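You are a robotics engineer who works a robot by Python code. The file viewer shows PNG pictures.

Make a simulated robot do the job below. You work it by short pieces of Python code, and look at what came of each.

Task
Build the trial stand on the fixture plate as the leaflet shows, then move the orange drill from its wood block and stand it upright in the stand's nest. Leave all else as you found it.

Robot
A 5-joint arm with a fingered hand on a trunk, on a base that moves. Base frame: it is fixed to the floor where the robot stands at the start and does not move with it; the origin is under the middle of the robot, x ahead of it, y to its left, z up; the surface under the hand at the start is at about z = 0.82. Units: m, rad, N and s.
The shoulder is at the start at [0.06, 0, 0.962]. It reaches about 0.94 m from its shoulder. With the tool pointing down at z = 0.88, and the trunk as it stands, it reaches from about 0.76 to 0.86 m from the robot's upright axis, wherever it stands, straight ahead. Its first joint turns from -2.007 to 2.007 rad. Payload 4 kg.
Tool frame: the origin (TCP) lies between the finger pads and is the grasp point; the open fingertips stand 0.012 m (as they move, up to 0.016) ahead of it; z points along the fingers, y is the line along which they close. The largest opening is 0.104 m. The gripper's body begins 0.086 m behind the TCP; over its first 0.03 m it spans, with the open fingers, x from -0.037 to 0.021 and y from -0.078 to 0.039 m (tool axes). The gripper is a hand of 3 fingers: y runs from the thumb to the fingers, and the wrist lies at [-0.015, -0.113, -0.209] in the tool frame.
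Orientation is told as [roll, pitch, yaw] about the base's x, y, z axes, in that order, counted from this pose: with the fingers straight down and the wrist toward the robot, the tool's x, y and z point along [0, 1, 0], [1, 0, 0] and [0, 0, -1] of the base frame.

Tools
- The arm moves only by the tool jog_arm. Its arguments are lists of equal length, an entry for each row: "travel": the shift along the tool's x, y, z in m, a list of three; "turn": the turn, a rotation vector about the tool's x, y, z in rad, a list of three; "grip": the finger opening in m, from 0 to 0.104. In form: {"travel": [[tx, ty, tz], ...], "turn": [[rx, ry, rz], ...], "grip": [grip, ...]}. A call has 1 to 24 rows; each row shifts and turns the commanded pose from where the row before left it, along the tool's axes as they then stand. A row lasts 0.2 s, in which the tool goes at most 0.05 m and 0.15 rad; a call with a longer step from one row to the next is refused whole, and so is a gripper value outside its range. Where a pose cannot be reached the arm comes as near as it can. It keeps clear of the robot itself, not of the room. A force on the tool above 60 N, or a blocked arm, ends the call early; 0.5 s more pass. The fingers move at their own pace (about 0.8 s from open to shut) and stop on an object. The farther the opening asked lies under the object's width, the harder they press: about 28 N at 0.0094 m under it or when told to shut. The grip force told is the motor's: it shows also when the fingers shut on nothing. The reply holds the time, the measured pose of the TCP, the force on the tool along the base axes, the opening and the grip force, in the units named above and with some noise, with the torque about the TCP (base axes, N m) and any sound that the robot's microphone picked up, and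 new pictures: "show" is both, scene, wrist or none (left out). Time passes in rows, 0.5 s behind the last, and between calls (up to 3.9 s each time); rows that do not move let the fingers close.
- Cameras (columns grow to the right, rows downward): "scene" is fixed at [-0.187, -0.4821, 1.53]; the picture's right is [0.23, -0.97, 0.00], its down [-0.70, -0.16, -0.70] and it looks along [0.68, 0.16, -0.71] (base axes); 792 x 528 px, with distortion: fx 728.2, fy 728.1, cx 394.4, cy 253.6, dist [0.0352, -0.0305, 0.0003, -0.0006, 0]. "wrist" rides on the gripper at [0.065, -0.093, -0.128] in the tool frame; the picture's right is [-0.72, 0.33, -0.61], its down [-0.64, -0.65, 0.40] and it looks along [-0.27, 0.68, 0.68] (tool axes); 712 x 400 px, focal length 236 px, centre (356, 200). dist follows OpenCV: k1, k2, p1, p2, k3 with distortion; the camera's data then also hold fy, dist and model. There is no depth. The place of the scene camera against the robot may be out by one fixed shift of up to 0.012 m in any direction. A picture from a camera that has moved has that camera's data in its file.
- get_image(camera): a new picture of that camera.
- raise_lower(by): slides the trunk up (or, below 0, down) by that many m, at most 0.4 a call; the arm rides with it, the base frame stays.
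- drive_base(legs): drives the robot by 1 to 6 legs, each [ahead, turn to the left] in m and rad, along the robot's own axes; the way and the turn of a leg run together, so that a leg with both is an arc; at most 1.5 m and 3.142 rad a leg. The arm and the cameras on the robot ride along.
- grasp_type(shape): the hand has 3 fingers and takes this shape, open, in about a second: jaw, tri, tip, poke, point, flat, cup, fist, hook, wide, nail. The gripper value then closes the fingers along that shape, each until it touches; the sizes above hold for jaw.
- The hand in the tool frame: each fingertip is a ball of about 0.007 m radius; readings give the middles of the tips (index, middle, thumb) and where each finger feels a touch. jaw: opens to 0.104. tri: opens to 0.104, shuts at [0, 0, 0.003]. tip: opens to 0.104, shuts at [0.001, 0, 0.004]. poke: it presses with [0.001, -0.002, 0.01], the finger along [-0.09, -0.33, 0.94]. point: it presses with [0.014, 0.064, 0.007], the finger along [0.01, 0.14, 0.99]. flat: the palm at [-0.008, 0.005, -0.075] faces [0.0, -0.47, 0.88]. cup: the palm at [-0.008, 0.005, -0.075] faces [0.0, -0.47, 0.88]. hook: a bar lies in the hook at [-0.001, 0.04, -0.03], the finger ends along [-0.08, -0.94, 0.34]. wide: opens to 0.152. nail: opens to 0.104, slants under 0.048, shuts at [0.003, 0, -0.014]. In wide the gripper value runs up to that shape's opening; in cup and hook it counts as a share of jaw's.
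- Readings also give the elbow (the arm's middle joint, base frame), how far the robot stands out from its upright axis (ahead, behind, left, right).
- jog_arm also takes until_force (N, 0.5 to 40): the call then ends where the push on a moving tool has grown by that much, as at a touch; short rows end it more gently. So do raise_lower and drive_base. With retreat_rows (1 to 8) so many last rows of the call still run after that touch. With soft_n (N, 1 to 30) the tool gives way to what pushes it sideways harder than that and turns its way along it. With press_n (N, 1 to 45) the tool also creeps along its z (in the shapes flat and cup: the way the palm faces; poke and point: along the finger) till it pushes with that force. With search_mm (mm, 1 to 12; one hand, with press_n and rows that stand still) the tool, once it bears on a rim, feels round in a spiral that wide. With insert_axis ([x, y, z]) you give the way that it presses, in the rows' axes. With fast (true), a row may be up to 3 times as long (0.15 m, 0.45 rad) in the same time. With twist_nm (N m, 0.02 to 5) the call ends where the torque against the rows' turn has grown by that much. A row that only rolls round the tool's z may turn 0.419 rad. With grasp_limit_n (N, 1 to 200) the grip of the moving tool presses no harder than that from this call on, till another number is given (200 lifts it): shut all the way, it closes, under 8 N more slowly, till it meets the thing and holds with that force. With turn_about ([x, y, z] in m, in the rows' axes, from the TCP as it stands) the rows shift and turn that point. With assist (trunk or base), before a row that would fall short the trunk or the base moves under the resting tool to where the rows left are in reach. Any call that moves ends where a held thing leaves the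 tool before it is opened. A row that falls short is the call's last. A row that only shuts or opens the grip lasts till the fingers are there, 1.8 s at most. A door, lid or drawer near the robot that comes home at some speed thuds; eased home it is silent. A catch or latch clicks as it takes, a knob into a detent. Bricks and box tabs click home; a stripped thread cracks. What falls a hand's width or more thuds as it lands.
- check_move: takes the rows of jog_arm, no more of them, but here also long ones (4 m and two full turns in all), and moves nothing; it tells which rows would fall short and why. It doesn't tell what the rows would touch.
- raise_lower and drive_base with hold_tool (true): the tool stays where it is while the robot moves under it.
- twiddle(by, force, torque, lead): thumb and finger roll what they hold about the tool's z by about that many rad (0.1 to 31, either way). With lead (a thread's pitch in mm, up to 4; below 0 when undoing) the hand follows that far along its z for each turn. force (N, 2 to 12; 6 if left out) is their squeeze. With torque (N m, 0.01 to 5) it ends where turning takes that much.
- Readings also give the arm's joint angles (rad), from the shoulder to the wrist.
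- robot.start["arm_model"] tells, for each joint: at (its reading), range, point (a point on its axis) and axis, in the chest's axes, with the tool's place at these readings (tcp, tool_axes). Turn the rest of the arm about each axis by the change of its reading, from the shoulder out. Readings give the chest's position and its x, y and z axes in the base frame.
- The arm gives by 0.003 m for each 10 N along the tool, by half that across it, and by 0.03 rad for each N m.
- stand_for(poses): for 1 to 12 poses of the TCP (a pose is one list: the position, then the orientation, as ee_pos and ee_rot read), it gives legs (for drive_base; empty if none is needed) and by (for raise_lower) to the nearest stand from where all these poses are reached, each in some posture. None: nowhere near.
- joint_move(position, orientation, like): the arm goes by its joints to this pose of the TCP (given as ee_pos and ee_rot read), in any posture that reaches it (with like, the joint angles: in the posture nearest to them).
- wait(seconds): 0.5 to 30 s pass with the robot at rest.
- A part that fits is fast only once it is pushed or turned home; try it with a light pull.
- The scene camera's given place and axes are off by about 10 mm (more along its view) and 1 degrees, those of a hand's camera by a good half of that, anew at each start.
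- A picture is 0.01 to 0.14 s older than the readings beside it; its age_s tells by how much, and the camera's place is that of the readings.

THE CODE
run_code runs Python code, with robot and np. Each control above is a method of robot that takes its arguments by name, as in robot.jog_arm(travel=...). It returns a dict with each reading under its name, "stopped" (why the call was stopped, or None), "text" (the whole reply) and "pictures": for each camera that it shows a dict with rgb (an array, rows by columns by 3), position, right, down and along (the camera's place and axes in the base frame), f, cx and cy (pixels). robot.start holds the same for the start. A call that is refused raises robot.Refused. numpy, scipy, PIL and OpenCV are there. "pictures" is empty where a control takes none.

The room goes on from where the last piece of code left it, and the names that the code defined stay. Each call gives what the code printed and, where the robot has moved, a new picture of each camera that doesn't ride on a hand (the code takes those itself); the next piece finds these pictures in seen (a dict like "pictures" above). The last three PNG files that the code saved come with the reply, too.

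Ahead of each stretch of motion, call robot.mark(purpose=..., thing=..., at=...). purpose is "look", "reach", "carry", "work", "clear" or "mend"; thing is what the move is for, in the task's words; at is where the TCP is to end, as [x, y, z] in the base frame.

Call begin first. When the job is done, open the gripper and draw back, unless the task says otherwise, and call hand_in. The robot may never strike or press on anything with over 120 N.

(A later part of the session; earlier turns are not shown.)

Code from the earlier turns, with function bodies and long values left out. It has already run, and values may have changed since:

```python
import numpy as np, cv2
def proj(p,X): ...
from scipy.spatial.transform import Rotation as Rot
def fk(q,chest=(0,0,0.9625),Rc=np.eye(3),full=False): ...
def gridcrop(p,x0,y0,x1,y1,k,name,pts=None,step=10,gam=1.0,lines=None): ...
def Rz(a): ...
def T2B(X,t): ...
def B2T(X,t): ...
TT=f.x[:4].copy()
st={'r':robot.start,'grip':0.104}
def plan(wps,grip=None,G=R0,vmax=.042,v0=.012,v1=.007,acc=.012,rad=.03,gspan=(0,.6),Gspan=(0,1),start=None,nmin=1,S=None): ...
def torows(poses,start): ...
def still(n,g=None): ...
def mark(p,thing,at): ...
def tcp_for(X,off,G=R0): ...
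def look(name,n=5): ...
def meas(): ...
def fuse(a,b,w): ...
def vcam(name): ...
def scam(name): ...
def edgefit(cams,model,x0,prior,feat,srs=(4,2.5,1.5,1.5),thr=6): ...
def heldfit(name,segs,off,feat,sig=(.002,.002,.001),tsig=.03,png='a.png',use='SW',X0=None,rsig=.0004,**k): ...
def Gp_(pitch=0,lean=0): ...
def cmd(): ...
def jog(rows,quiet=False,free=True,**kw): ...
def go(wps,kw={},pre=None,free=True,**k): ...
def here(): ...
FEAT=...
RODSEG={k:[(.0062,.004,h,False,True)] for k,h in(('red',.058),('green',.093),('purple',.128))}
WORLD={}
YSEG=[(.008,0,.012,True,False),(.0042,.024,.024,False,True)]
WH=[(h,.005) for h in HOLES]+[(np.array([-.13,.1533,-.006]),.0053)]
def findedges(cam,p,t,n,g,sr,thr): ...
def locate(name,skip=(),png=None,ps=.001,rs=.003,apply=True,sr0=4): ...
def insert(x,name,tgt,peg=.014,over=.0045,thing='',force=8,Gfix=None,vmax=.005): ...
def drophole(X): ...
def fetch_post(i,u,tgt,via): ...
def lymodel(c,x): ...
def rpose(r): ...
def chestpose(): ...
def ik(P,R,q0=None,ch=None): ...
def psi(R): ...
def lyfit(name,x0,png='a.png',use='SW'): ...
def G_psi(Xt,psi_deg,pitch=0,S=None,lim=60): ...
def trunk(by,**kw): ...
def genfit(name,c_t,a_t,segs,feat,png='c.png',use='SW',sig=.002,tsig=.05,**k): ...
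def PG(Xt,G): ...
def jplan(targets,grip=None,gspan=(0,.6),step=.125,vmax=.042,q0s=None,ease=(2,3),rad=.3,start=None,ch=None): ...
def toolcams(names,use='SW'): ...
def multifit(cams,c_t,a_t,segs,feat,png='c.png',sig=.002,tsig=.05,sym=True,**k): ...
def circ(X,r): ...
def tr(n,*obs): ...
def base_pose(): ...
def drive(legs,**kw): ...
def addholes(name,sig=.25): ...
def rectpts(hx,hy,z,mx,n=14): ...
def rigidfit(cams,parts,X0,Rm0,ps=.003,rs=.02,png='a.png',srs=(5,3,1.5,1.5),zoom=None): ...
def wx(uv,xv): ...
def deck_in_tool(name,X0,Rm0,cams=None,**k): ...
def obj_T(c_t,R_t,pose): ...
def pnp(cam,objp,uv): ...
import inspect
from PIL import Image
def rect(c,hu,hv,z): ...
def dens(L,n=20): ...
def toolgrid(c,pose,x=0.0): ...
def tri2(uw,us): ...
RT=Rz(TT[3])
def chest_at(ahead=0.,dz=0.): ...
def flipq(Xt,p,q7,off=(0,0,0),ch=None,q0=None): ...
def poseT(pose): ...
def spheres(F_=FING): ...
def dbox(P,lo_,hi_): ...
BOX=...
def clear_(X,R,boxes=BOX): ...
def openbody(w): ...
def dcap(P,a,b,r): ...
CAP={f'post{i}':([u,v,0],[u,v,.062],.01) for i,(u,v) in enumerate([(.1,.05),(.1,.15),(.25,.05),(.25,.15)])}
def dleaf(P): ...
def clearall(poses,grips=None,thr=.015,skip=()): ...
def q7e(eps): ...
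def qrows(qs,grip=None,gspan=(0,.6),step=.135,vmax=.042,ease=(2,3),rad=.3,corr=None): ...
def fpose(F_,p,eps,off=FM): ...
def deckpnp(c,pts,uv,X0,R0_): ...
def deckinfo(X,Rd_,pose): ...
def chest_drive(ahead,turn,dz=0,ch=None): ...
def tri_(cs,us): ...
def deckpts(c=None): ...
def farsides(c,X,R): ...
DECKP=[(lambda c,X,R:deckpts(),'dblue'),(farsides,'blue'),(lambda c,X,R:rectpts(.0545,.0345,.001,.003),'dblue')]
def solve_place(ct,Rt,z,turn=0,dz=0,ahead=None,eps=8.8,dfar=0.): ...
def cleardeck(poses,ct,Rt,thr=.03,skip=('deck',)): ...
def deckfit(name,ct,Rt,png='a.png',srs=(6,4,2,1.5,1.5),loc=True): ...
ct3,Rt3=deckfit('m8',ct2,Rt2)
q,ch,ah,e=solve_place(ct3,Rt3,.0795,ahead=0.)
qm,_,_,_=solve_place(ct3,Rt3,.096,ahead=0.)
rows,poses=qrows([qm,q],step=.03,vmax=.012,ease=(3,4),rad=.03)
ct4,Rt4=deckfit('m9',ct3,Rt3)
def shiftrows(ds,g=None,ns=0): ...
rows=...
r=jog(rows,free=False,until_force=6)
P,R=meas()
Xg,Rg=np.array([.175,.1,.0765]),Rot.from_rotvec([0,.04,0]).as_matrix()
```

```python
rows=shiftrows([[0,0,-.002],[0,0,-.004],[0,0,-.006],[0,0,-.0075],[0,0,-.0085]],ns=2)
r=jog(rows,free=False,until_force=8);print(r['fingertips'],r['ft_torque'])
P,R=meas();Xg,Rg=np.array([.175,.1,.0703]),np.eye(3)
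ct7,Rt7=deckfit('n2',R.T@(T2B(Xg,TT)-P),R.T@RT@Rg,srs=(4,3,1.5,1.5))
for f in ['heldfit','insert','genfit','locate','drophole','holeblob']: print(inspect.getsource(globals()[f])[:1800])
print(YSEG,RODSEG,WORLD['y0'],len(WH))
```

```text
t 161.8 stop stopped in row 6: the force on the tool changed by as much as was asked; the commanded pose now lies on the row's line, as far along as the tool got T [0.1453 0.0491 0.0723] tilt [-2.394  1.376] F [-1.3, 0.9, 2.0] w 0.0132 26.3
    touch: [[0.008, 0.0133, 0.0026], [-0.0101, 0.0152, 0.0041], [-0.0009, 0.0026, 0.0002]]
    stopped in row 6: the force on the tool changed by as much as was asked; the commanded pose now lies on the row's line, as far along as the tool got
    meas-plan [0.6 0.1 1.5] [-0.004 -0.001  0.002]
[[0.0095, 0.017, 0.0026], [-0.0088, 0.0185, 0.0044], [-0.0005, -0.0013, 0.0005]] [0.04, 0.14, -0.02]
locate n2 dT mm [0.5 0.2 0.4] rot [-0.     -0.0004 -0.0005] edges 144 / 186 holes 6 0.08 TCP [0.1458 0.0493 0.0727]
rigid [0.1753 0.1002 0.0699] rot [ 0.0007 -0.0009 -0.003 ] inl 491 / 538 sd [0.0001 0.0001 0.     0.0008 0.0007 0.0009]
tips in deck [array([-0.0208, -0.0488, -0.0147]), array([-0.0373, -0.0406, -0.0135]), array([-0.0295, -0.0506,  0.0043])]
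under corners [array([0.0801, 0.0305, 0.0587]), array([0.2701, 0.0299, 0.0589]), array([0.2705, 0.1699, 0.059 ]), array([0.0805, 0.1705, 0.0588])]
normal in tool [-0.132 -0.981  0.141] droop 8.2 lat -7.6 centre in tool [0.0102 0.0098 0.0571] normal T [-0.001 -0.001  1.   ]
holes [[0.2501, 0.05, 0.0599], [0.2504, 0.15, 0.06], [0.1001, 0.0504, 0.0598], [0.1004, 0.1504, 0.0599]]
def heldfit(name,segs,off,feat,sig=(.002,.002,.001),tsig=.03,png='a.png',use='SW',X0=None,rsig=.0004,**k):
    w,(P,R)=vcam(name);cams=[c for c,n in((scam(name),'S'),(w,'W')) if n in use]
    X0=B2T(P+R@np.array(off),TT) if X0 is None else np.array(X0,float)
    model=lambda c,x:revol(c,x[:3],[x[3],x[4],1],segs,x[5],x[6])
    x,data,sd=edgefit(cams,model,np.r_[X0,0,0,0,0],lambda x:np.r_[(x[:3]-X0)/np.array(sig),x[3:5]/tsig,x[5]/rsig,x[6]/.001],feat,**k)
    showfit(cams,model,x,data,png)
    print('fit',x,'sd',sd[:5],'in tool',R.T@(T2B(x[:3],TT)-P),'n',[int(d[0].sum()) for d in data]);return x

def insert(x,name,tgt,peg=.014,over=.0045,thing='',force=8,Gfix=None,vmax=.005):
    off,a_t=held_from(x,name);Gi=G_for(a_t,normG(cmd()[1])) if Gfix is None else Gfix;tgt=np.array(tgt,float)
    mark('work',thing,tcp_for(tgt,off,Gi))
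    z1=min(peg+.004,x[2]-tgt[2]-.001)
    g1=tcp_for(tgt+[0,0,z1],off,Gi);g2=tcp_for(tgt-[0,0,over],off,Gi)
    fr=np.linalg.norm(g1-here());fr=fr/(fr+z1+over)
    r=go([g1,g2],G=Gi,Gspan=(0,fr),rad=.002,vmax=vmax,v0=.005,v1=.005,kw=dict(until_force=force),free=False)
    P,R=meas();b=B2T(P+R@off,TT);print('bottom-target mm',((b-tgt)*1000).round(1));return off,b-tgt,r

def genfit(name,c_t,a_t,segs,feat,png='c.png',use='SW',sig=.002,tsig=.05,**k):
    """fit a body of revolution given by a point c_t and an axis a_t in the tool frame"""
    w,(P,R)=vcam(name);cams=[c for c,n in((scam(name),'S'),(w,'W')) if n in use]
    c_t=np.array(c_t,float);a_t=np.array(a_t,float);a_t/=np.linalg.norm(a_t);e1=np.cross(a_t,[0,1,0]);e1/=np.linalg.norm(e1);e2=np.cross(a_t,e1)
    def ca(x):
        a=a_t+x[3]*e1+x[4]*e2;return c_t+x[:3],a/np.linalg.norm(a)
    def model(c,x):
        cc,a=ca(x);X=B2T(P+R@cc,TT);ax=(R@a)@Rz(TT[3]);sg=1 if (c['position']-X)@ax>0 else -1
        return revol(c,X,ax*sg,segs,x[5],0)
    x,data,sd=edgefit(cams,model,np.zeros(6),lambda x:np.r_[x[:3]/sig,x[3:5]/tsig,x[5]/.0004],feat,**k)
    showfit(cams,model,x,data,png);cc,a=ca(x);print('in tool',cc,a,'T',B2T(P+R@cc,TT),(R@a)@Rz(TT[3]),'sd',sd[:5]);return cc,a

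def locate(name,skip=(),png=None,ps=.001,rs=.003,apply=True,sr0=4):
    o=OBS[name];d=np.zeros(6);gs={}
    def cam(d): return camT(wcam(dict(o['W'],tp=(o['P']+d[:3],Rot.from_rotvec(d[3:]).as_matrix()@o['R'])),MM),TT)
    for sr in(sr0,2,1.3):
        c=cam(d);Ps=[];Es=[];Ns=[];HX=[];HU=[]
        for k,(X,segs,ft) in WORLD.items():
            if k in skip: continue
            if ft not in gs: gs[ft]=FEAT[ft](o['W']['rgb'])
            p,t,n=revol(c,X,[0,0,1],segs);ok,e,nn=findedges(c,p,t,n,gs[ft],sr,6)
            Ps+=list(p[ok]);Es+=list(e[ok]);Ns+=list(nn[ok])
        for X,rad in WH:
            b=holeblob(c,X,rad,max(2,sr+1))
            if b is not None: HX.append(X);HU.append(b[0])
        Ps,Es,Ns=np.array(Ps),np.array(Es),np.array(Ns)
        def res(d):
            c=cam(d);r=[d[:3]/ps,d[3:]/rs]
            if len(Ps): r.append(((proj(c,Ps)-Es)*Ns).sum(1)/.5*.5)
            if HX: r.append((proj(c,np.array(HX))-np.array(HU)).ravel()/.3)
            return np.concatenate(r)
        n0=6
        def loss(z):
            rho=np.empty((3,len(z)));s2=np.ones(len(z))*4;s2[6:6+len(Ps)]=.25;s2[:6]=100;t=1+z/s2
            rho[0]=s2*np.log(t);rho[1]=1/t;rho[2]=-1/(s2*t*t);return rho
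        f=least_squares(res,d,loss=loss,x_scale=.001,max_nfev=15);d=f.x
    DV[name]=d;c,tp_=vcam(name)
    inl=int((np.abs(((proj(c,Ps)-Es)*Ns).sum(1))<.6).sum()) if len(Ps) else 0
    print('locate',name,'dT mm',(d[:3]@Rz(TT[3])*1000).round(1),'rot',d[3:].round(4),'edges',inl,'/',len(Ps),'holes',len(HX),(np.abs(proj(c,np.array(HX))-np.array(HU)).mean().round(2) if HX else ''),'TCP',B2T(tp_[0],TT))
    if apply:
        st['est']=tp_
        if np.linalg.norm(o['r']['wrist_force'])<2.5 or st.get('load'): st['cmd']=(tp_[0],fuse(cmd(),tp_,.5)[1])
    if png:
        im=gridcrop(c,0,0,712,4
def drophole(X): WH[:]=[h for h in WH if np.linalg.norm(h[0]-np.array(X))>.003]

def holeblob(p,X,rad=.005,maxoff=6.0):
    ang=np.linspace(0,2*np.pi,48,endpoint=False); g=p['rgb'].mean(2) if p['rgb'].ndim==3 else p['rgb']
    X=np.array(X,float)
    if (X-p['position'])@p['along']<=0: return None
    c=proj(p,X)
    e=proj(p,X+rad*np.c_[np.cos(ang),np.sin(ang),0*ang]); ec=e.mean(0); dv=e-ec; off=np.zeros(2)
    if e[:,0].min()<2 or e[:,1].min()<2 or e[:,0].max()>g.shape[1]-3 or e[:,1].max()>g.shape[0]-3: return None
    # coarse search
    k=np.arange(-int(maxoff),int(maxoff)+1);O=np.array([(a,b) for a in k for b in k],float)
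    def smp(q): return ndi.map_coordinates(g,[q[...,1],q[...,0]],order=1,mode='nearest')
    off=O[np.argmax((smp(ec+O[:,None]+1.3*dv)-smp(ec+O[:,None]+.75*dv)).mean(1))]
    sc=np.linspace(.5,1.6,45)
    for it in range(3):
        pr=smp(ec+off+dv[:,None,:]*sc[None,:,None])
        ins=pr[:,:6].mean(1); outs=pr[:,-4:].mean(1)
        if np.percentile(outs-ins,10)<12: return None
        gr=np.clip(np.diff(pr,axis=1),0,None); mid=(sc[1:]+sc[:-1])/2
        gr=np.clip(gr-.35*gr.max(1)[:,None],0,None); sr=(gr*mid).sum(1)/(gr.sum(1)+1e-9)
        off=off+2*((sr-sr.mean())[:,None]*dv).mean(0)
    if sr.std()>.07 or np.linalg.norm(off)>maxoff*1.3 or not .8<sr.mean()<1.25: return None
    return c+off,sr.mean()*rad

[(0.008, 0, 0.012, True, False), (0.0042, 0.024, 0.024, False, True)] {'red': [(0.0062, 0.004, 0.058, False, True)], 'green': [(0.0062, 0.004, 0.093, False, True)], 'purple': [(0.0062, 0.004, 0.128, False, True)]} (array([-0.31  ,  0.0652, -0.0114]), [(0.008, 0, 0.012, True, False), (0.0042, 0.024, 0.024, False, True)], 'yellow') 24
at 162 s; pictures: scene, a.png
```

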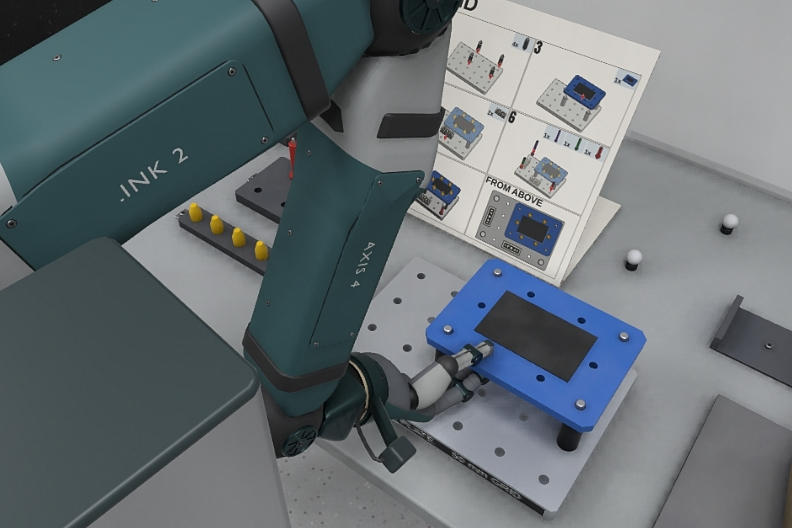

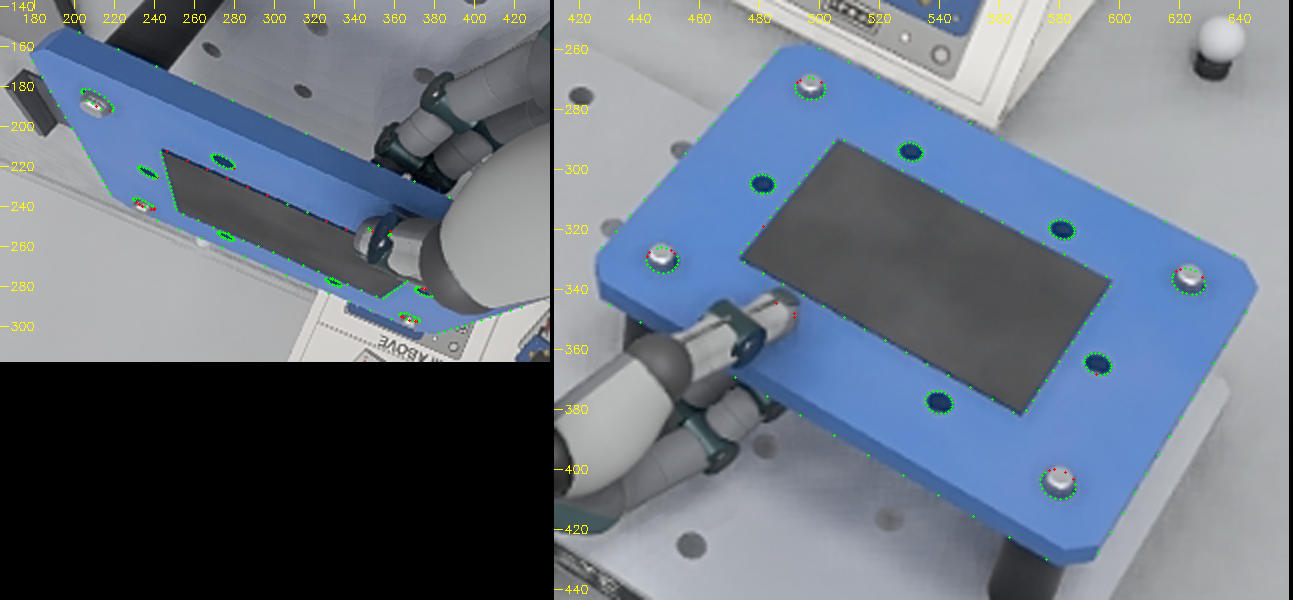

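```python
print('ball seen over the deck',tri_([vcam('n0')[0],scam('n0')],[(271,248),(730.5,221)]))
Xd,Rd=obj_T(ct7,Rt7,vcam('n2')[1]);Xd[2]=.070
BOX['deck']=([.08,.03,.06],[.27,.17,.074]);BOX['prack']=([-.305,.131,-.03],[-.105,.227,-.006]);BOX['yrack']=([-.33,.051,-.03],[-.09,.079,-.0118])
for k,u,z in(('red',-.255,.06),('green',-.205,.095),('purple',-.155,.13)): CAP[k]=([u,.208,0],[u,.208,z-.006],.0065)
for i in range(6): CAP[f'y{i}']=(WORLD[f'y{i}'][0],WORLD[f'y{i}'][0]+[0,0,.018],.007)
print([WORLD[f'y{i}'][0] for i in range(6)])
st['load']=False
rowsA=shiftrows([[0,0,.001]],g=.04)
rowsA={k:rowsA[k]+still(1,.04)[k] for k in rowsA}
X0=B2T(vcam('n2')[1][0],TT);qn=np.array(st['r']['joint angles']);pn=37+np.degrees(np.pi-qn[1]-qn[3]-qn[5])
GY=Gp_(-.05,0);YOFF=np.array([0,.0005,.0138])
def qof(Xt,G,q0=None,ch=None):
    q,e=ik(*PG(Xt,G),[1.4,.7,0,2,0,.45,0] if q0 is None else q0,ch);assert e<5e-4,(e,q);return q
q1=flipq(X0+[-.006,-.044,0],pn,qn[6],q0=qn)[0];q2=flipq(X0+[-.03,-.06,.025],80,qn[6]+.1,q0=qn)[0];q3=flipq([.03,.0,.10],55,-2.1,q0=qn)[0]
gy=tcp_for(WORLD['y5'][0],YOFF,GY);q4=qof(gy+[.01,0,.055],GY);q4[6]=-.25;q5=qof(gy+[0,0,.03],GY)
print(q1,q2,q3,q4,q5)
g0=st['grip'];st['grip']=.04
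rows,poses=qrows([q1,q2,q3,q4,q5],grip=.03,gspan=(.2,.8),step=.14,vmax=.03,ease=(5,3),rad=.12);st['grip']=g0
print(len(poses),clearall(poses,rows['grip'],.02));print(np.array([B2T(p[0],TT) for p in poses]).round(3))
```

```text
ball seen over the deck (array([0.2763, 0.476 , 0.0006]), np.float64(0.12391430194708164))
[array([-0.31  ,  0.0652, -0.0114]), array([-0.27  ,  0.0652, -0.0114]), array([-0.23  ,  0.0652, -0.0114]), array([-0.19  ,  0.0652, -0.0114]), array([-0.15  ,  0.0652, -0.0114]), array([-0.11  ,  0.0652, -0.0114])]
[ 1.7365  1.2267  0.      2.4686  0.     -1.6283 -2.991 ] [ 1.68    0.8443  0.      2.6416  0.     -1.0948 -2.891 ] [ 1.4084  0.5451  0.      2.4624  0.     -0.1801 -2.1   ] [ 1.2392  0.7811  0.      2.3058  0.     -0.6412 -0.25  ] [ 1.2173  0.8649  0.      2.2635  0.     -0.6826  0.    ]
26 {'i-deck': (8.3, 1), 'm-deck': (6.2, 1), 'm-plate': (13.3, 0), 'm-post0': (10.9, 0), 't-deck': (16.0, 0), 'i-y5': (17.8, 25), 't-y5': (16.6, 25), 'm-y5': (18.0, 25)}
[[ 0.144  0.041  0.071]
 [ 0.143  0.028  0.071]
 [ 0.139  0.009  0.074]
 [ 0.131  0.006  0.083]
 [ 0.12  -0.005  0.094]
 [ 0.107 -0.005  0.092]
 [ 0.092  0.002  0.087]
 [ 0.076  0.005  0.085]
 [ 0.058  0.006  0.088]
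 [ 0.04   0.003  0.095]
 [ 0.028  0.003  0.098]
 [ 0.022  0.007  0.094]
 [ 0.016  0.012  0.09 ]
 [ 0.008  0.016  0.085]
 [ 0.     0.021  0.081]
 [-0.009  0.025  0.077]
 [-0.019  0.03   0.073]
 [-0.029  0.035  0.069]
 [-0.04   0.04   0.065]
 [-0.052  0.046  0.062]
 [-0.064  0.051  0.059]
 [-0.077  0.057  0.057]
 [-0.089  0.062  0.054]
 [-0.1    0.064  0.044]
 [-0.107  0.064  0.036]
 [-0.11   0.064  0.032]]
at 162 s; pictures: none, as the robot has not moved
```

```python
q1=flipq(X0+[-.004,-.046,-.001],pn,qn[6],q0=qn)[0];q2=flipq([.055,.002,.073],97,qn[6]+.05,q0=qn)[0];q3=flipq([-.01,.06,.075],60,-2.3,q0=qn)[0]
q4=qof(gy+[.012,0,.05],GY);q4[6]=-.3;q5=qof(gy+[0,0,.028],GY)
print(q1,q2,q3,q4,q5)
g0=st['grip'];st['grip']=.04
rows,poses=qrows([q1,q2,q3,q4,q5],grip=.03,gspan=(.2,.8),step=.14,vmax=.03,ease=(5,3),rad=.06);st['grip']=g0
print(len(poses),clearall(poses,rows['grip'],.02));print(np.array([B2T(p[0],TT) for p in poses]).round(3))
print(robot.check_move(**{k:v[:24] for k,v in rows.items()})['text'])
```

```text
[ 1.7428  1.232   0.      2.4682  0.     -1.6333 -2.991 ] [ 1.5189  1.2402  0.      2.5259  0.     -1.6716 -2.941 ] [ 1.323   0.6961  0.      2.3254  0.     -0.2813 -2.3   ] [ 1.2436  0.7976  0.      2.3005  0.     -0.6523 -0.3   ] [ 1.2173  0.8714  0.      2.2605  0.     -0.6862  0.    ]
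29 {'i-deck': (8.6, 0), 'm-deck': (6.6, 0), 'm-plate': (3.5, 7), 'm-post0': (11.3, 0), 't-deck': (15.8, 0), 'i-plate': (7.7, 7), 'i-y5': (16.4, 28), 'm-y5': (16.7, 28), 't-y5': (15.3, 28)}
[[ 0.145  0.041  0.071]
 [ 0.144  0.027  0.071]
 [ 0.138  0.009  0.071]
 [ 0.113  0.005  0.072]
 [ 0.084  0.005  0.072]
 [ 0.054  0.006  0.07 ]
 [ 0.046  0.025  0.057]
 [ 0.036  0.041  0.048]
 [ 0.025  0.053  0.046]
 [ 0.013  0.06   0.05 ]
 [-0.     0.062  0.061]
 [-0.01   0.06   0.074]
 [-0.011  0.059  0.072]
 [-0.013  0.059  0.07 ]
 [-0.016  0.058  0.067]
 [-0.02   0.057  0.065]
 [-0.024  0.056  0.062]
 [-0.029  0.056  0.06 ]
 [-0.035  0.056  0.057]
 [-0.041  0.056  0.055]
 [-0.048  0.056  0.053]
 [-0.055  0.057  0.052]
 [-0.063  0.058  0.051]
 [-0.071  0.06   0.05 ]
 [-0.08   0.062  0.05 ]
 [-0.089  0.064  0.048]
 [-0.1    0.064  0.039]
 [-0.107  0.064  0.033]
 [-0.11   0.064  0.03 ]]
every row is in reach
fingertips at the last pose, as now bent (base frame): [[0.376, -0.252, 0.887], [0.382, -0.269, 0.892], [0.361, -0.264, 0.894]]
at 162 s; pictures: scene
```

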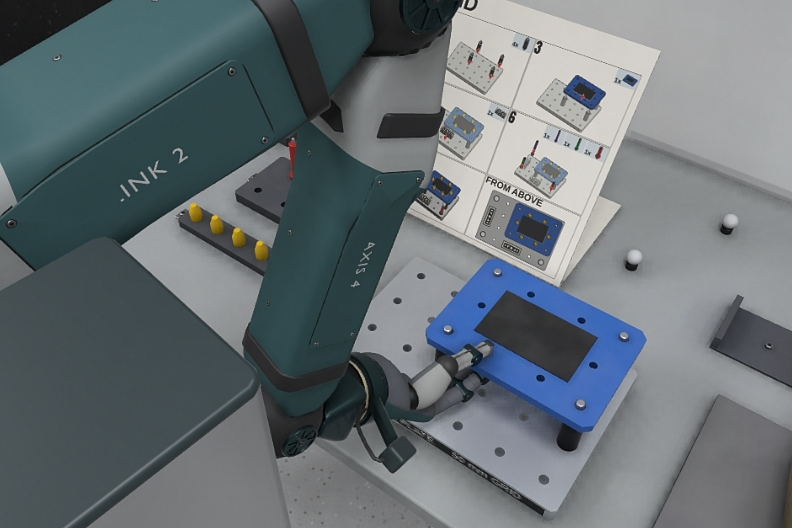

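```python
q2b=flipq([.025,.03,.082],80,-2.75,q0=qn)[0];q3=flipq([-.012,.06,.082],60,-2.25,q0=qn)[0];print(q2b)
mark('clear','blue deck',[.055,.002,.073])
r=jog(still(1,.04),free=True);print(r['fingertips'])
st['cmd']=fuse(cmd(),meas(),.5)
rows,poses=qrows([q1,q2,q2b,q3,q4,q5],grip=.03,gspan=(.2,.8),step=.14,vmax=.03,ease=(5,3),rad=.06)
cl=clearall(poses,rows['grip'],.02);print(len(poses),cl);assert min(v[0] for v in cl.values())>3 and 'touch' not in r['text']
k=8
r=jog({a:b[:k] for a,b in rows.items()},quiet=True);assert not r['stopped']
mark('reach','yellow pin',gy)
tr_,tu_=torows(poses[k:],cmd());r=jog(dict(travel=tr_,turn=tu_,grip=rows['grip'][k:]));print(r['joint angles'])
look('y5a',3);locate('y5a',png='a.png')
Xd,Rd=rigidfit([scam('y5a')],DECKP,Xd,Rd,ps=.0005,rs=.003,png='b.png',srs=(2,1.5))
```

```text
[ 1.4245  0.8763  0.      2.5523  0.     -1.0375 -2.75  ]
t 163.8 stop None T [0.1453 0.049  0.0716] tilt [-2.395  1.374] F [0.8, 0.5, 0.3] w 0.0413 0.1
    mean force: [0.07, 0.39, 0.35]
    meas-plan [-0.1 -0.5  0.3] [-0.    -0.003 -0.001]
[[0.0089, 0.0267, 0.0039], [-0.0092, 0.0268, 0.0034], [0.0, -0.0276, 0.0029]]
29 {'i-deck': (8.5, 0), 'm-deck': (6.4, 0), 'm-plate': (12.9, 1), 'm-post0': (11.4, 0), 't-deck': (16.0, 0), 'i-plate': (20.0, 1), 'i-y5': (16.4, 28), 'm-y5': (16.7, 28), 't-y5': (15.3, 28)}
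t 170.5 stop None T [-0.1121  0.064   0.0314] tilt [ 0.003 -0.051] F [-0.3, 0.5, -0.2] w 0.0311 0.2
    meas-plan [-2.9 -0.1  1.2] [ 0.004 -0.003  0.002]
[1.211, 0.869, 0.0, 2.262, 0.0, -0.688, 0.007]
locate y5a dT mm [ 0.7 -0.2  0. ] rot [ 0.0024 -0.0015  0.0001] edges 439 / 557 holes 8 0.21 TCP [-0.1115  0.0638  0.0314]
rigid [0.1751 0.1008 0.069 ] rot [ 0.0019 -0.0006 -0.003 ] inl 287 / 306 sd [0.0001 0.0004 0.0005 0.0017 0.0017 0.0011]
at 171 s; pictures: scene, a.png, b.png
```

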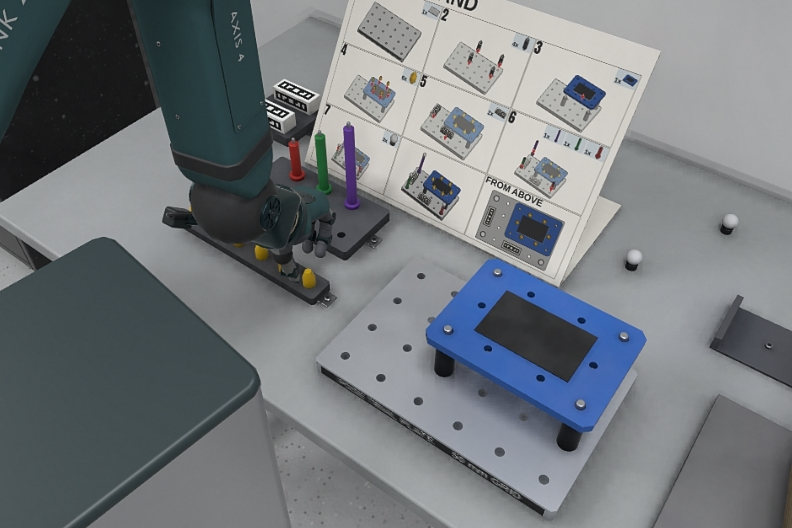

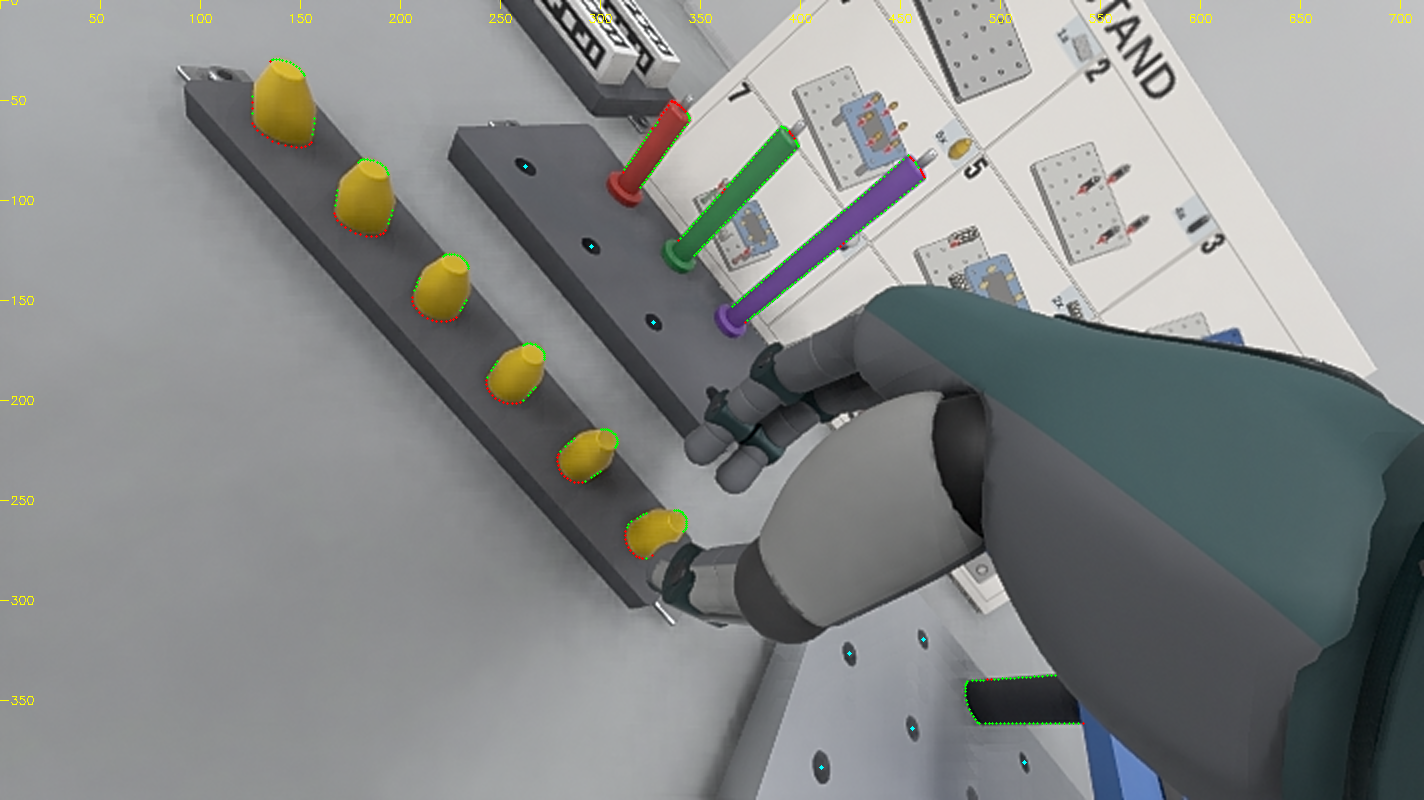

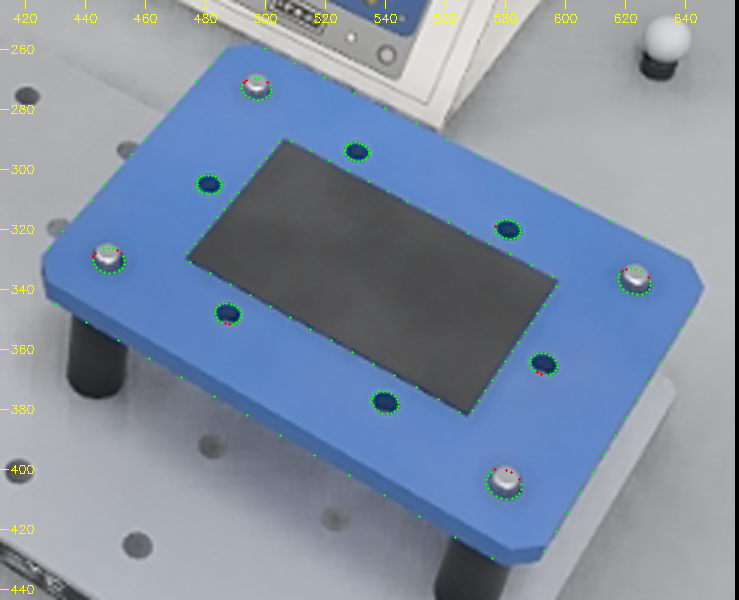

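```python
c=vcam('y5a')[0];ims=[]
for i in(1,4):
    X=WORLD[f'y{i}'][0];a=np.linspace(0,2*np.pi,40);L=[proj(c,X+np.c_[r_*np.cos(a),r_*np.sin(a),0*a+z_]) for r_,z_ in((.008,0),(.008,.012),(.0042,.024))]
    u0=proj(c,X+[0,0,.012]).astype(int)
    for l in(None,L): ims.append(gridcrop(c,u0[0]-25,u0[1]-25,u0[0]+25,u0[1]+25,8,None,gam=.7,lines=l))
Image.fromarray(np.hstack(ims)).save('a.png')
```

```text
at 171 s; pictures: a.png
```

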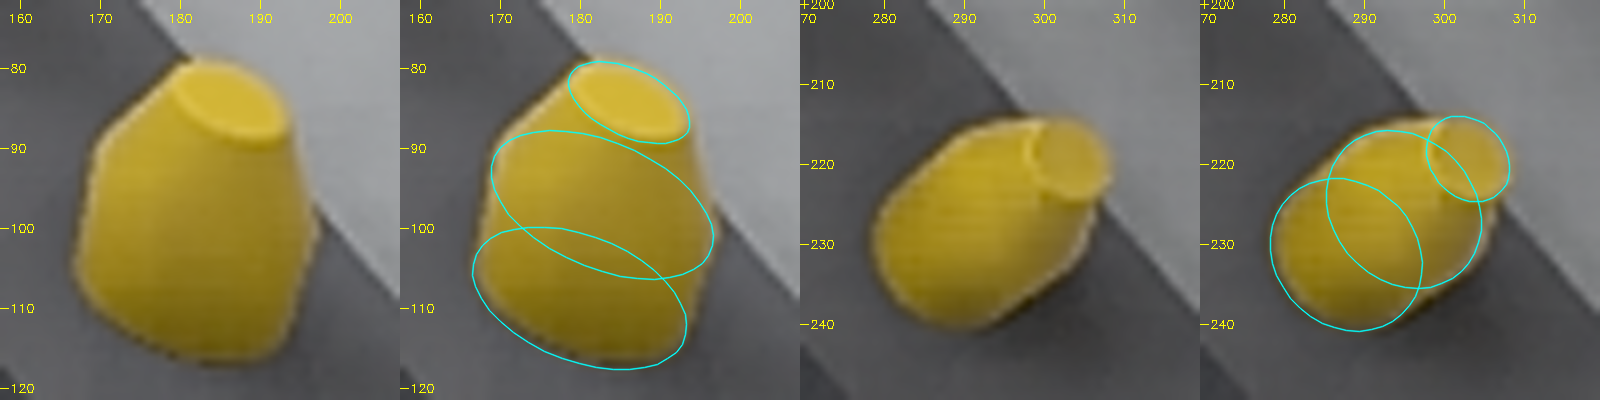

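```python
YSEG=[(.0079,.0006,.013,True,False),(.0042,.024,.024,False,True)]
for i in range(6): WORLD[f'y{i}']=(np.array([-.31+.04*i,.0652,-.0116]),YSEG,'yellow')
Xd=np.array([.1752,.1003,.070]);Rd=Rz(-.003)
YT=[Xd+Rd@np.array([a,b,0]) for a,b in[(.03,-.045),(-.03,-.045),(.065,0),(-.065,0),(.03,.045),(-.03,.045)]]
for X in YT: WH.append((X,.0044))
WH[:]=[h for h in WH if not(h[0][2]<.01 and .09<h[0][0]<.28 and .04<h[0][1]<.16)]
YOFF=np.array([0,.0005,.0135])
def cat(*rs): return {k:sum((list(r_[k]) for r_ in rs),[]) for k in('travel','turn','grip')}
def pick_y(i):
    X=WORLD[f'y{i}'][0];g=tcp_for(X,YOFF,GY);mark('reach','yellow pin',g)
    rows,poses=plan([g+[0,0,min(.016,here()[2]-g[2]-.002)],g],G=GY,grip=.03,start=cmd(),rad=.006,vmax=.012,v0=.008,v1=.004,acc=.006)
    r=jog(cat(rows,still(1,.004),still(1,.004)),grasp_limit_n=11,free=True);print(r['fingertips'])
    assert not r['stopped'] and .011<r['gripper_width']<.02
    del WORLD[f'y{i}'];del CAP[f'y{i}'];return r
def carry_y(tgt,hz=.018,top=.135):
    g=here();h=tcp_for(tgt+[0,0,hz],YOFF,GY);mark('carry','yellow pin',h)
    wps=[g+[0,0,.04],[g[0]*.45+.55*.05,g[1]*.5+h[1]*.5,top-.012],[h[0]-.03,h[1],top],h+[0,0,.012],h]
    return go(wps,G=GY,rad=.03,v0=.008,v1=.005)
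r=pick_y(5)
r=carry_y(YT[0],top=.115)
look('y5b',3);locate('y5b',png='b.png')
x=heldfit('y5b',YSEG,YOFF,'yellow');gridcrop(vcam('y5b')[0],290,200,410,310,7,'c.png')
```

```text
t 173.2 stop None T [-0.1097  0.0642  0.0015] tilt [ 0.001 -0.051] F [0.7, -0.2, -0.1] w 0.0097 11.5
    mean force: [0.06, -0.46, 0.02]
    touch: [[0.0055, 0.0067, 0.004], [-0.0045, 0.0058, 0.0028], [0.0006, -0.0064, 0.0032]]
    meas-plan [ 0.1  0.3 -0.5] [ 0.001 -0.002  0.   ]
[[0.0087, 0.0102, 0.0035], [-0.0096, 0.0086, 0.0032], [0.0007, -0.0129, 0.0013]]
Traceback (most recent call last):
  File "code118", line 19, in <module>
    r=pick_y(5)
  File "code118", line 13, in pick_y
    assert not r['stopped'] and .011<r['gripper_width']<.02
           ^^^^^^^^^^^^^^^^^^^^^^^^^^^^^^^^^^^^^^^^^^^^^^^^
AssertionError
at 173 s; pictures: scene
```

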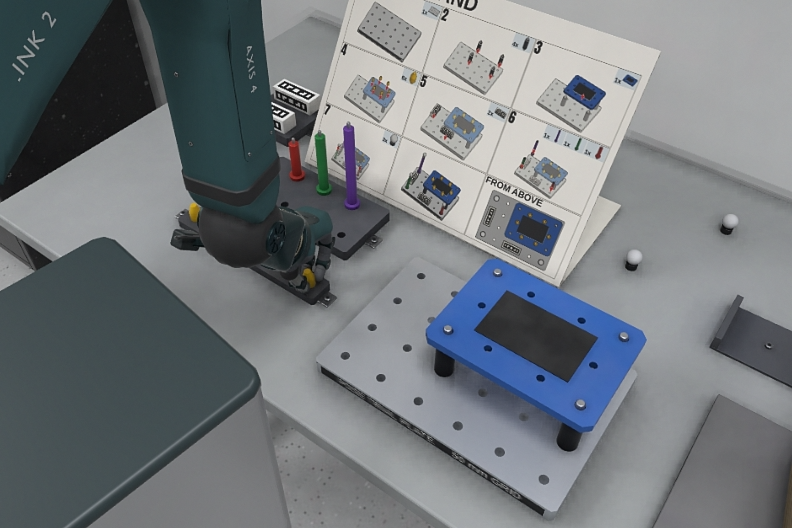

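```python
del WORLD['y5'];del CAP['y5']
def pick_y(i):
    X=WORLD[f'y{i}'][0];g=tcp_for(X,YOFF,GY);mark('reach','yellow pin',g)
    rows,poses=plan([g+[0,0,min(.016,here()[2]-g[2]-.002)],g],G=GY,grip=.03,start=cmd(),rad=.006,vmax=.012,v0=.008,v1=.004,acc=.006)
    r=jog(cat(rows,still(1,.004)),grasp_limit_n=10,free=True);print(r['fingertips'])
    assert not r['stopped'] and .007<r['gripper_width']<.02 and all(isinstance(t,list) for t in r['touch']),r['touch']
    del WORLD[f'y{i}'];del CAP[f'y{i}'];return r
print(st['r']['touch'])
r=carry_y(YT[0],top=.115)
look('y5b',3);locate('y5b',png='b.png')
x=heldfit('y5b',YSEG,YOFF,'yellow');gridcrop(vcam('y5b')[0],290,200,410,310,7,'c.png')
```

```text
[[0.0055, 0.0067, 0.004], [-0.0045, 0.0058, 0.0028], [0.0006, -0.0064, 0.0032]]
t 176.2 stop None T [0.2047 0.0529 0.1025] tilt [ 0.    -0.052] F [0.4, -0.4, 1.7] w 0.0086 11.7
    touch: [[0.0058, 0.0061, 0.0037], [-0.0044, 0.0052, 0.0029], [-0.0003, -0.0067, 0.0036]]
    meas-plan [ 0.3 -1.5  1.2] [-0.002 -0.002  0.   ]
locate y5b dT mm [0.6 0.9 0.3] rot [-0.0021  0.0007  0.0002] edges 27 / 44 holes 10 0.07 TCP [0.2054 0.0538 0.1028]
Traceback (most recent call last):
  File "code119", line 11, in <module>
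    x=heldfit('y5b',YSEG,YOFF,'yellow');gridcrop(vcam('y5b')[0],290,200,410,310,7,'c.png')
  File "code22", line 6, in heldfit
    x,data,sd=edgefit(cams,model,np.r_[X0,0,0,0,0],lambda x:np.r_[(x[:3]-X0)/np.array(sig),x[3:5]/tsig,x[5]/rsig,x[6]/.001],feat,**k)
              ~~~~~~~^^^^^^^^^^^^^^^^^^^^^^^^^^^^^^^^^^^^^^^^^^^^^^^^^^^^^^^^^^^^^^^^^^^^^^^^^^^^^^^^^^^^^^^^^^^^^^^^^^^^^^^^^^^^^^^^
  File "code21", line 51, in edgefit
    g=feat(cam['rgb']);pr=ndi.map_coordinates(g,[q[...,1],q[...,0]],order=3,mode='nearest')
TypeError: 'str' object is not callable
at 176 s; pictures: scene, b.png
```

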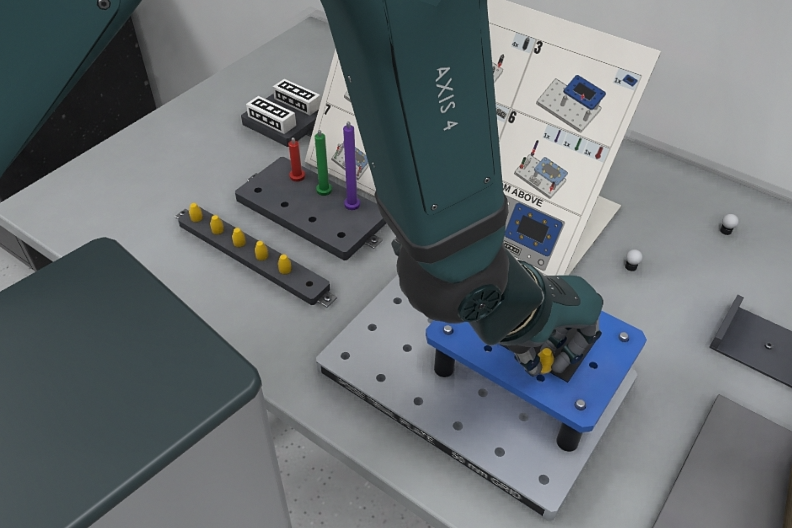

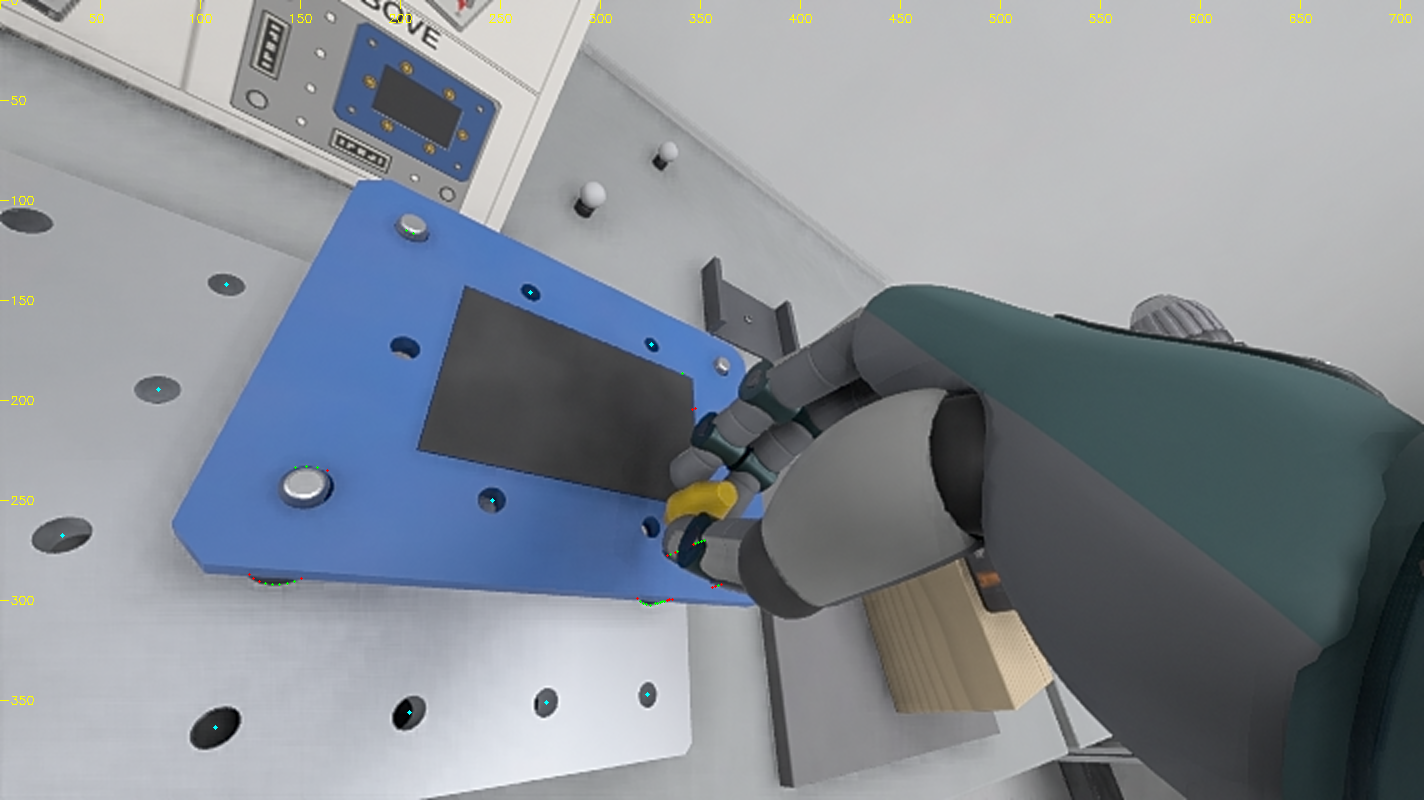

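```python
for k in list(WORLD):
    if k.startswith('post'): del WORLD[k]
locate('y5b');print(st['r']['fingertips'])
x=heldfit('y5b',YSEG,YOFF,FEAT['yellow'],sig=(.003,.003,.002),tsig=.15);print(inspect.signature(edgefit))
im1=gridcrop(vcam('y5b')[0],305,210,395,300,8,None);im2=gridcrop(scam('y5b'),520,335,580,395,12,None);Image.fromarray(np.hstack([im1,im2])).save('c.png')
```

```text
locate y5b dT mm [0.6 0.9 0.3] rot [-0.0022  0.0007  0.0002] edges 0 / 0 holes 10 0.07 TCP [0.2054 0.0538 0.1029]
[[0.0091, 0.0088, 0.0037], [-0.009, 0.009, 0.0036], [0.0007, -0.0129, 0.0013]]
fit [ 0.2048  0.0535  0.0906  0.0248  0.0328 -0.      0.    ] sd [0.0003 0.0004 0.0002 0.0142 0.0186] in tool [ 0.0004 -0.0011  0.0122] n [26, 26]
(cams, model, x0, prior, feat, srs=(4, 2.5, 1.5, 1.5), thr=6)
at 176 s; pictures: a.png, c.png
```

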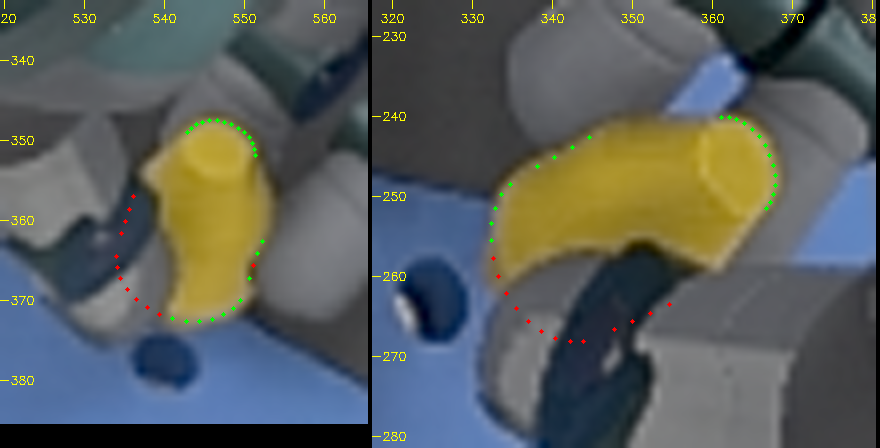

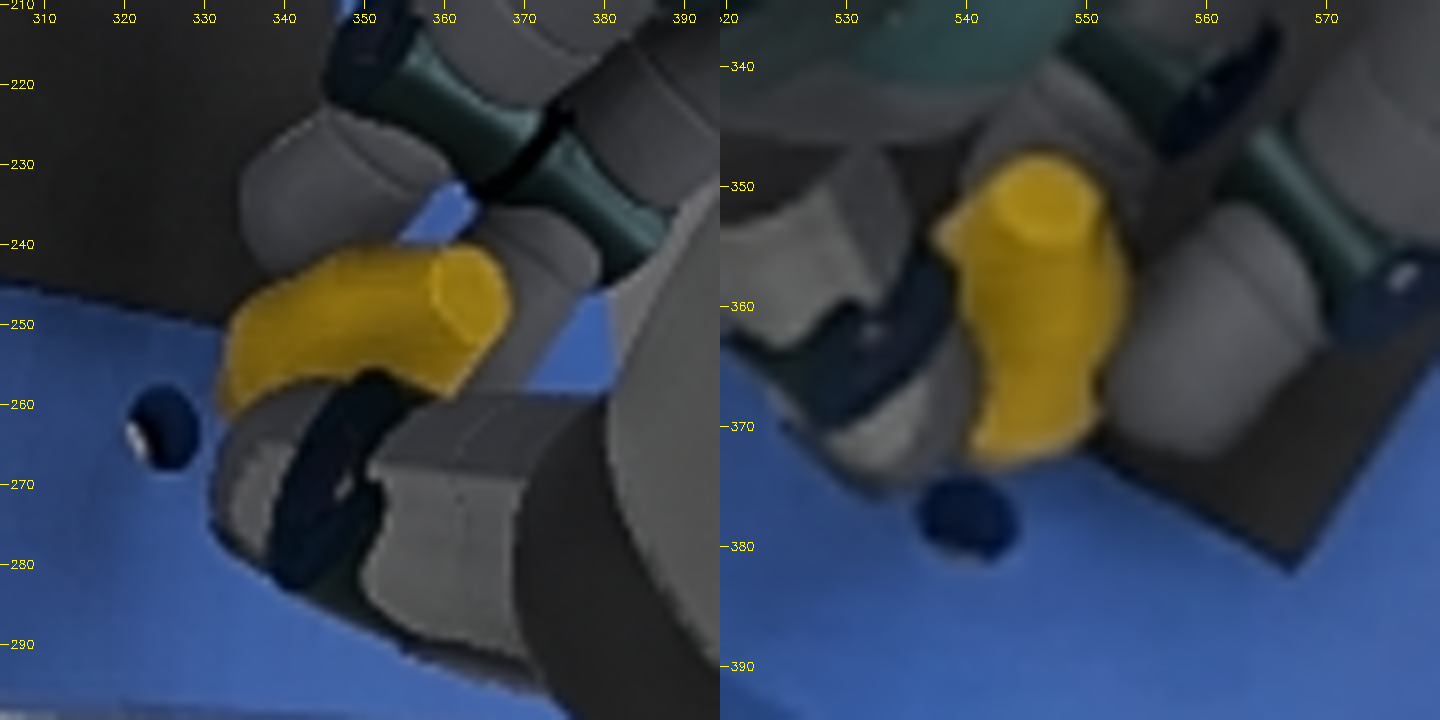

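```python
off,err,r=insert(x,'y5b',YT[0],peg=.009,over=.003,thing='yellow pin',force=4)
look('y5c',3);locate('y5c',apply=False)
x2=heldfit('y5c',YSEG,off,FEAT['yellow'],sig=(.002,.002,.002),tsig=.08);print('to target',((x2[:3]-YT[0])*1000).round(1))
```

```text
t 177.7 stop stopped in row 5: the force on the tool changed by as much as was asked; the commanded pose now lies on the row's line, as far along as the tool got T [0.2045 0.0551 0.0906] tilt [-0.005 -0.091] F [0.6, -0.4, 1.0] w 0.0086 11.4
    touch: [[0.0062, 0.0058, 0.0038], [-0.0056, 0.006, 0.0031], [0.0006, -0.0065, 0.0032]]
    stopped in row 5: the force on the tool changed by as much as was asked; the commanded pose now lies on the row's line, as far along as the tool got
    meas-plan [-0.9  0.1 11.3] [ 0.005 -0.001 -0.002]
bottom-target mm [-0.9  0.1  8.3]
locate y5c dT mm [ 0.3  0.2 -0.2] rot [-0.0019  0.0005 -0.0002] edges 0 / 0 holes 10 0.09 TCP [0.2047 0.0554 0.0904]
fit [ 0.2044  0.056   0.0784 -0.0036 -0.0287 -0.0001  0.    ] sd [0.0002 0.0003 0.0001 0.0121 0.0137] in tool [ 0.0006 -0.0007  0.012 ] n [26, 24]
to target [-0.7  0.8  8.4]
at 178 s; pictures: scene, a.png
```

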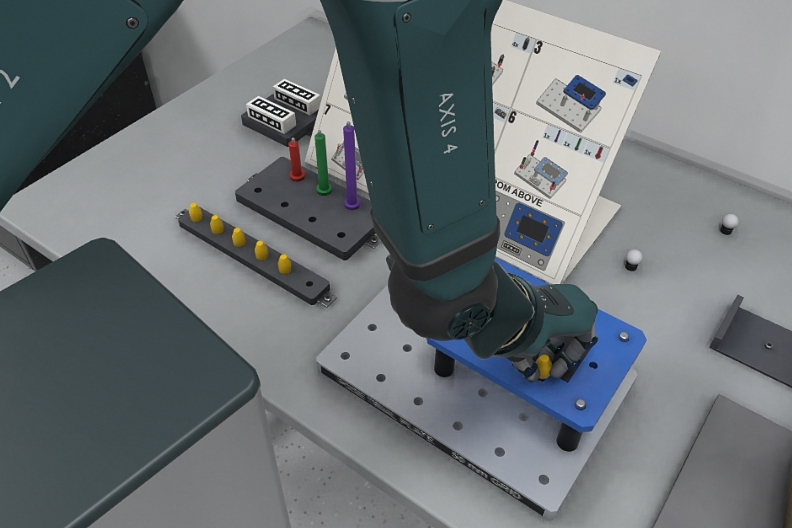

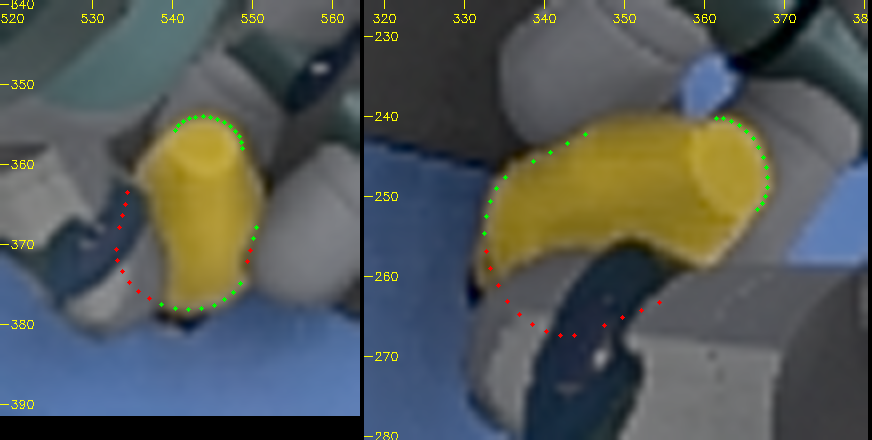

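```python
def nudge_down(dxy,dz,force=4,lift=.0003):
    n=max(2,int(np.ceil(abs(dz)/.003)))
    rows=shiftrows([[dxy[0],dxy[1],lift],[dxy[0],dxy[1],lift]]+[[dxy[0],dxy[1],lift+(dz-lift)*(k+1)/n] for k in range(n)])
    return jog(rows,free=False,until_force=force)
r=nudge_down([.0008,-.0009],-.0115,5)
look('y5d',3);locate('y5d',apply=False)
x2=heldfit('y5d',YSEG,off,FEAT['yellow'],sig=(.002,.002,.002),tsig=.08);print('to target',((x2[:3]-YT[0])*1000).round(1))
```

```text
t 179.4 stop stopped in row 6: the force on the tool changed by as much as was asked; the commanded pose now lies on the row's line, as far along as the tool got T [0.2047 0.0531 0.0826] tilt [-0.006 -0.089] F [-0.5, 0.1, 0.9] w 0.0086 10.7
    touch: [[0.0077, 0.0058, 0.0039], [-0.005, 0.0059, 0.0039], [0.0007, -0.0078, 0.003]]
    stopped in row 6: the force on the tool changed by as much as was asked; the commanded pose now lies on the row's line, as far along as the tool got
    meas-plan [-0.6 -1.1  3.5] [0.001 0.002 0.002]
locate y5d dT mm [0.7 0.9 0.3] rot [-0.0029 -0.0001 -0.0007] edges 0 / 0 holes 10 0.1 TCP [0.2053 0.054  0.083 ]
fit [ 0.2049  0.0548  0.071  -0.002  -0.0147 -0.0001  0.    ] sd [0.0002 0.0002 0.0001 0.0109 0.0124] in tool [ 0.0008 -0.0006  0.0119] n [26, 25]
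to target [-0.2 -0.4  1. ]
at 179 s; pictures: scene, a.png
```

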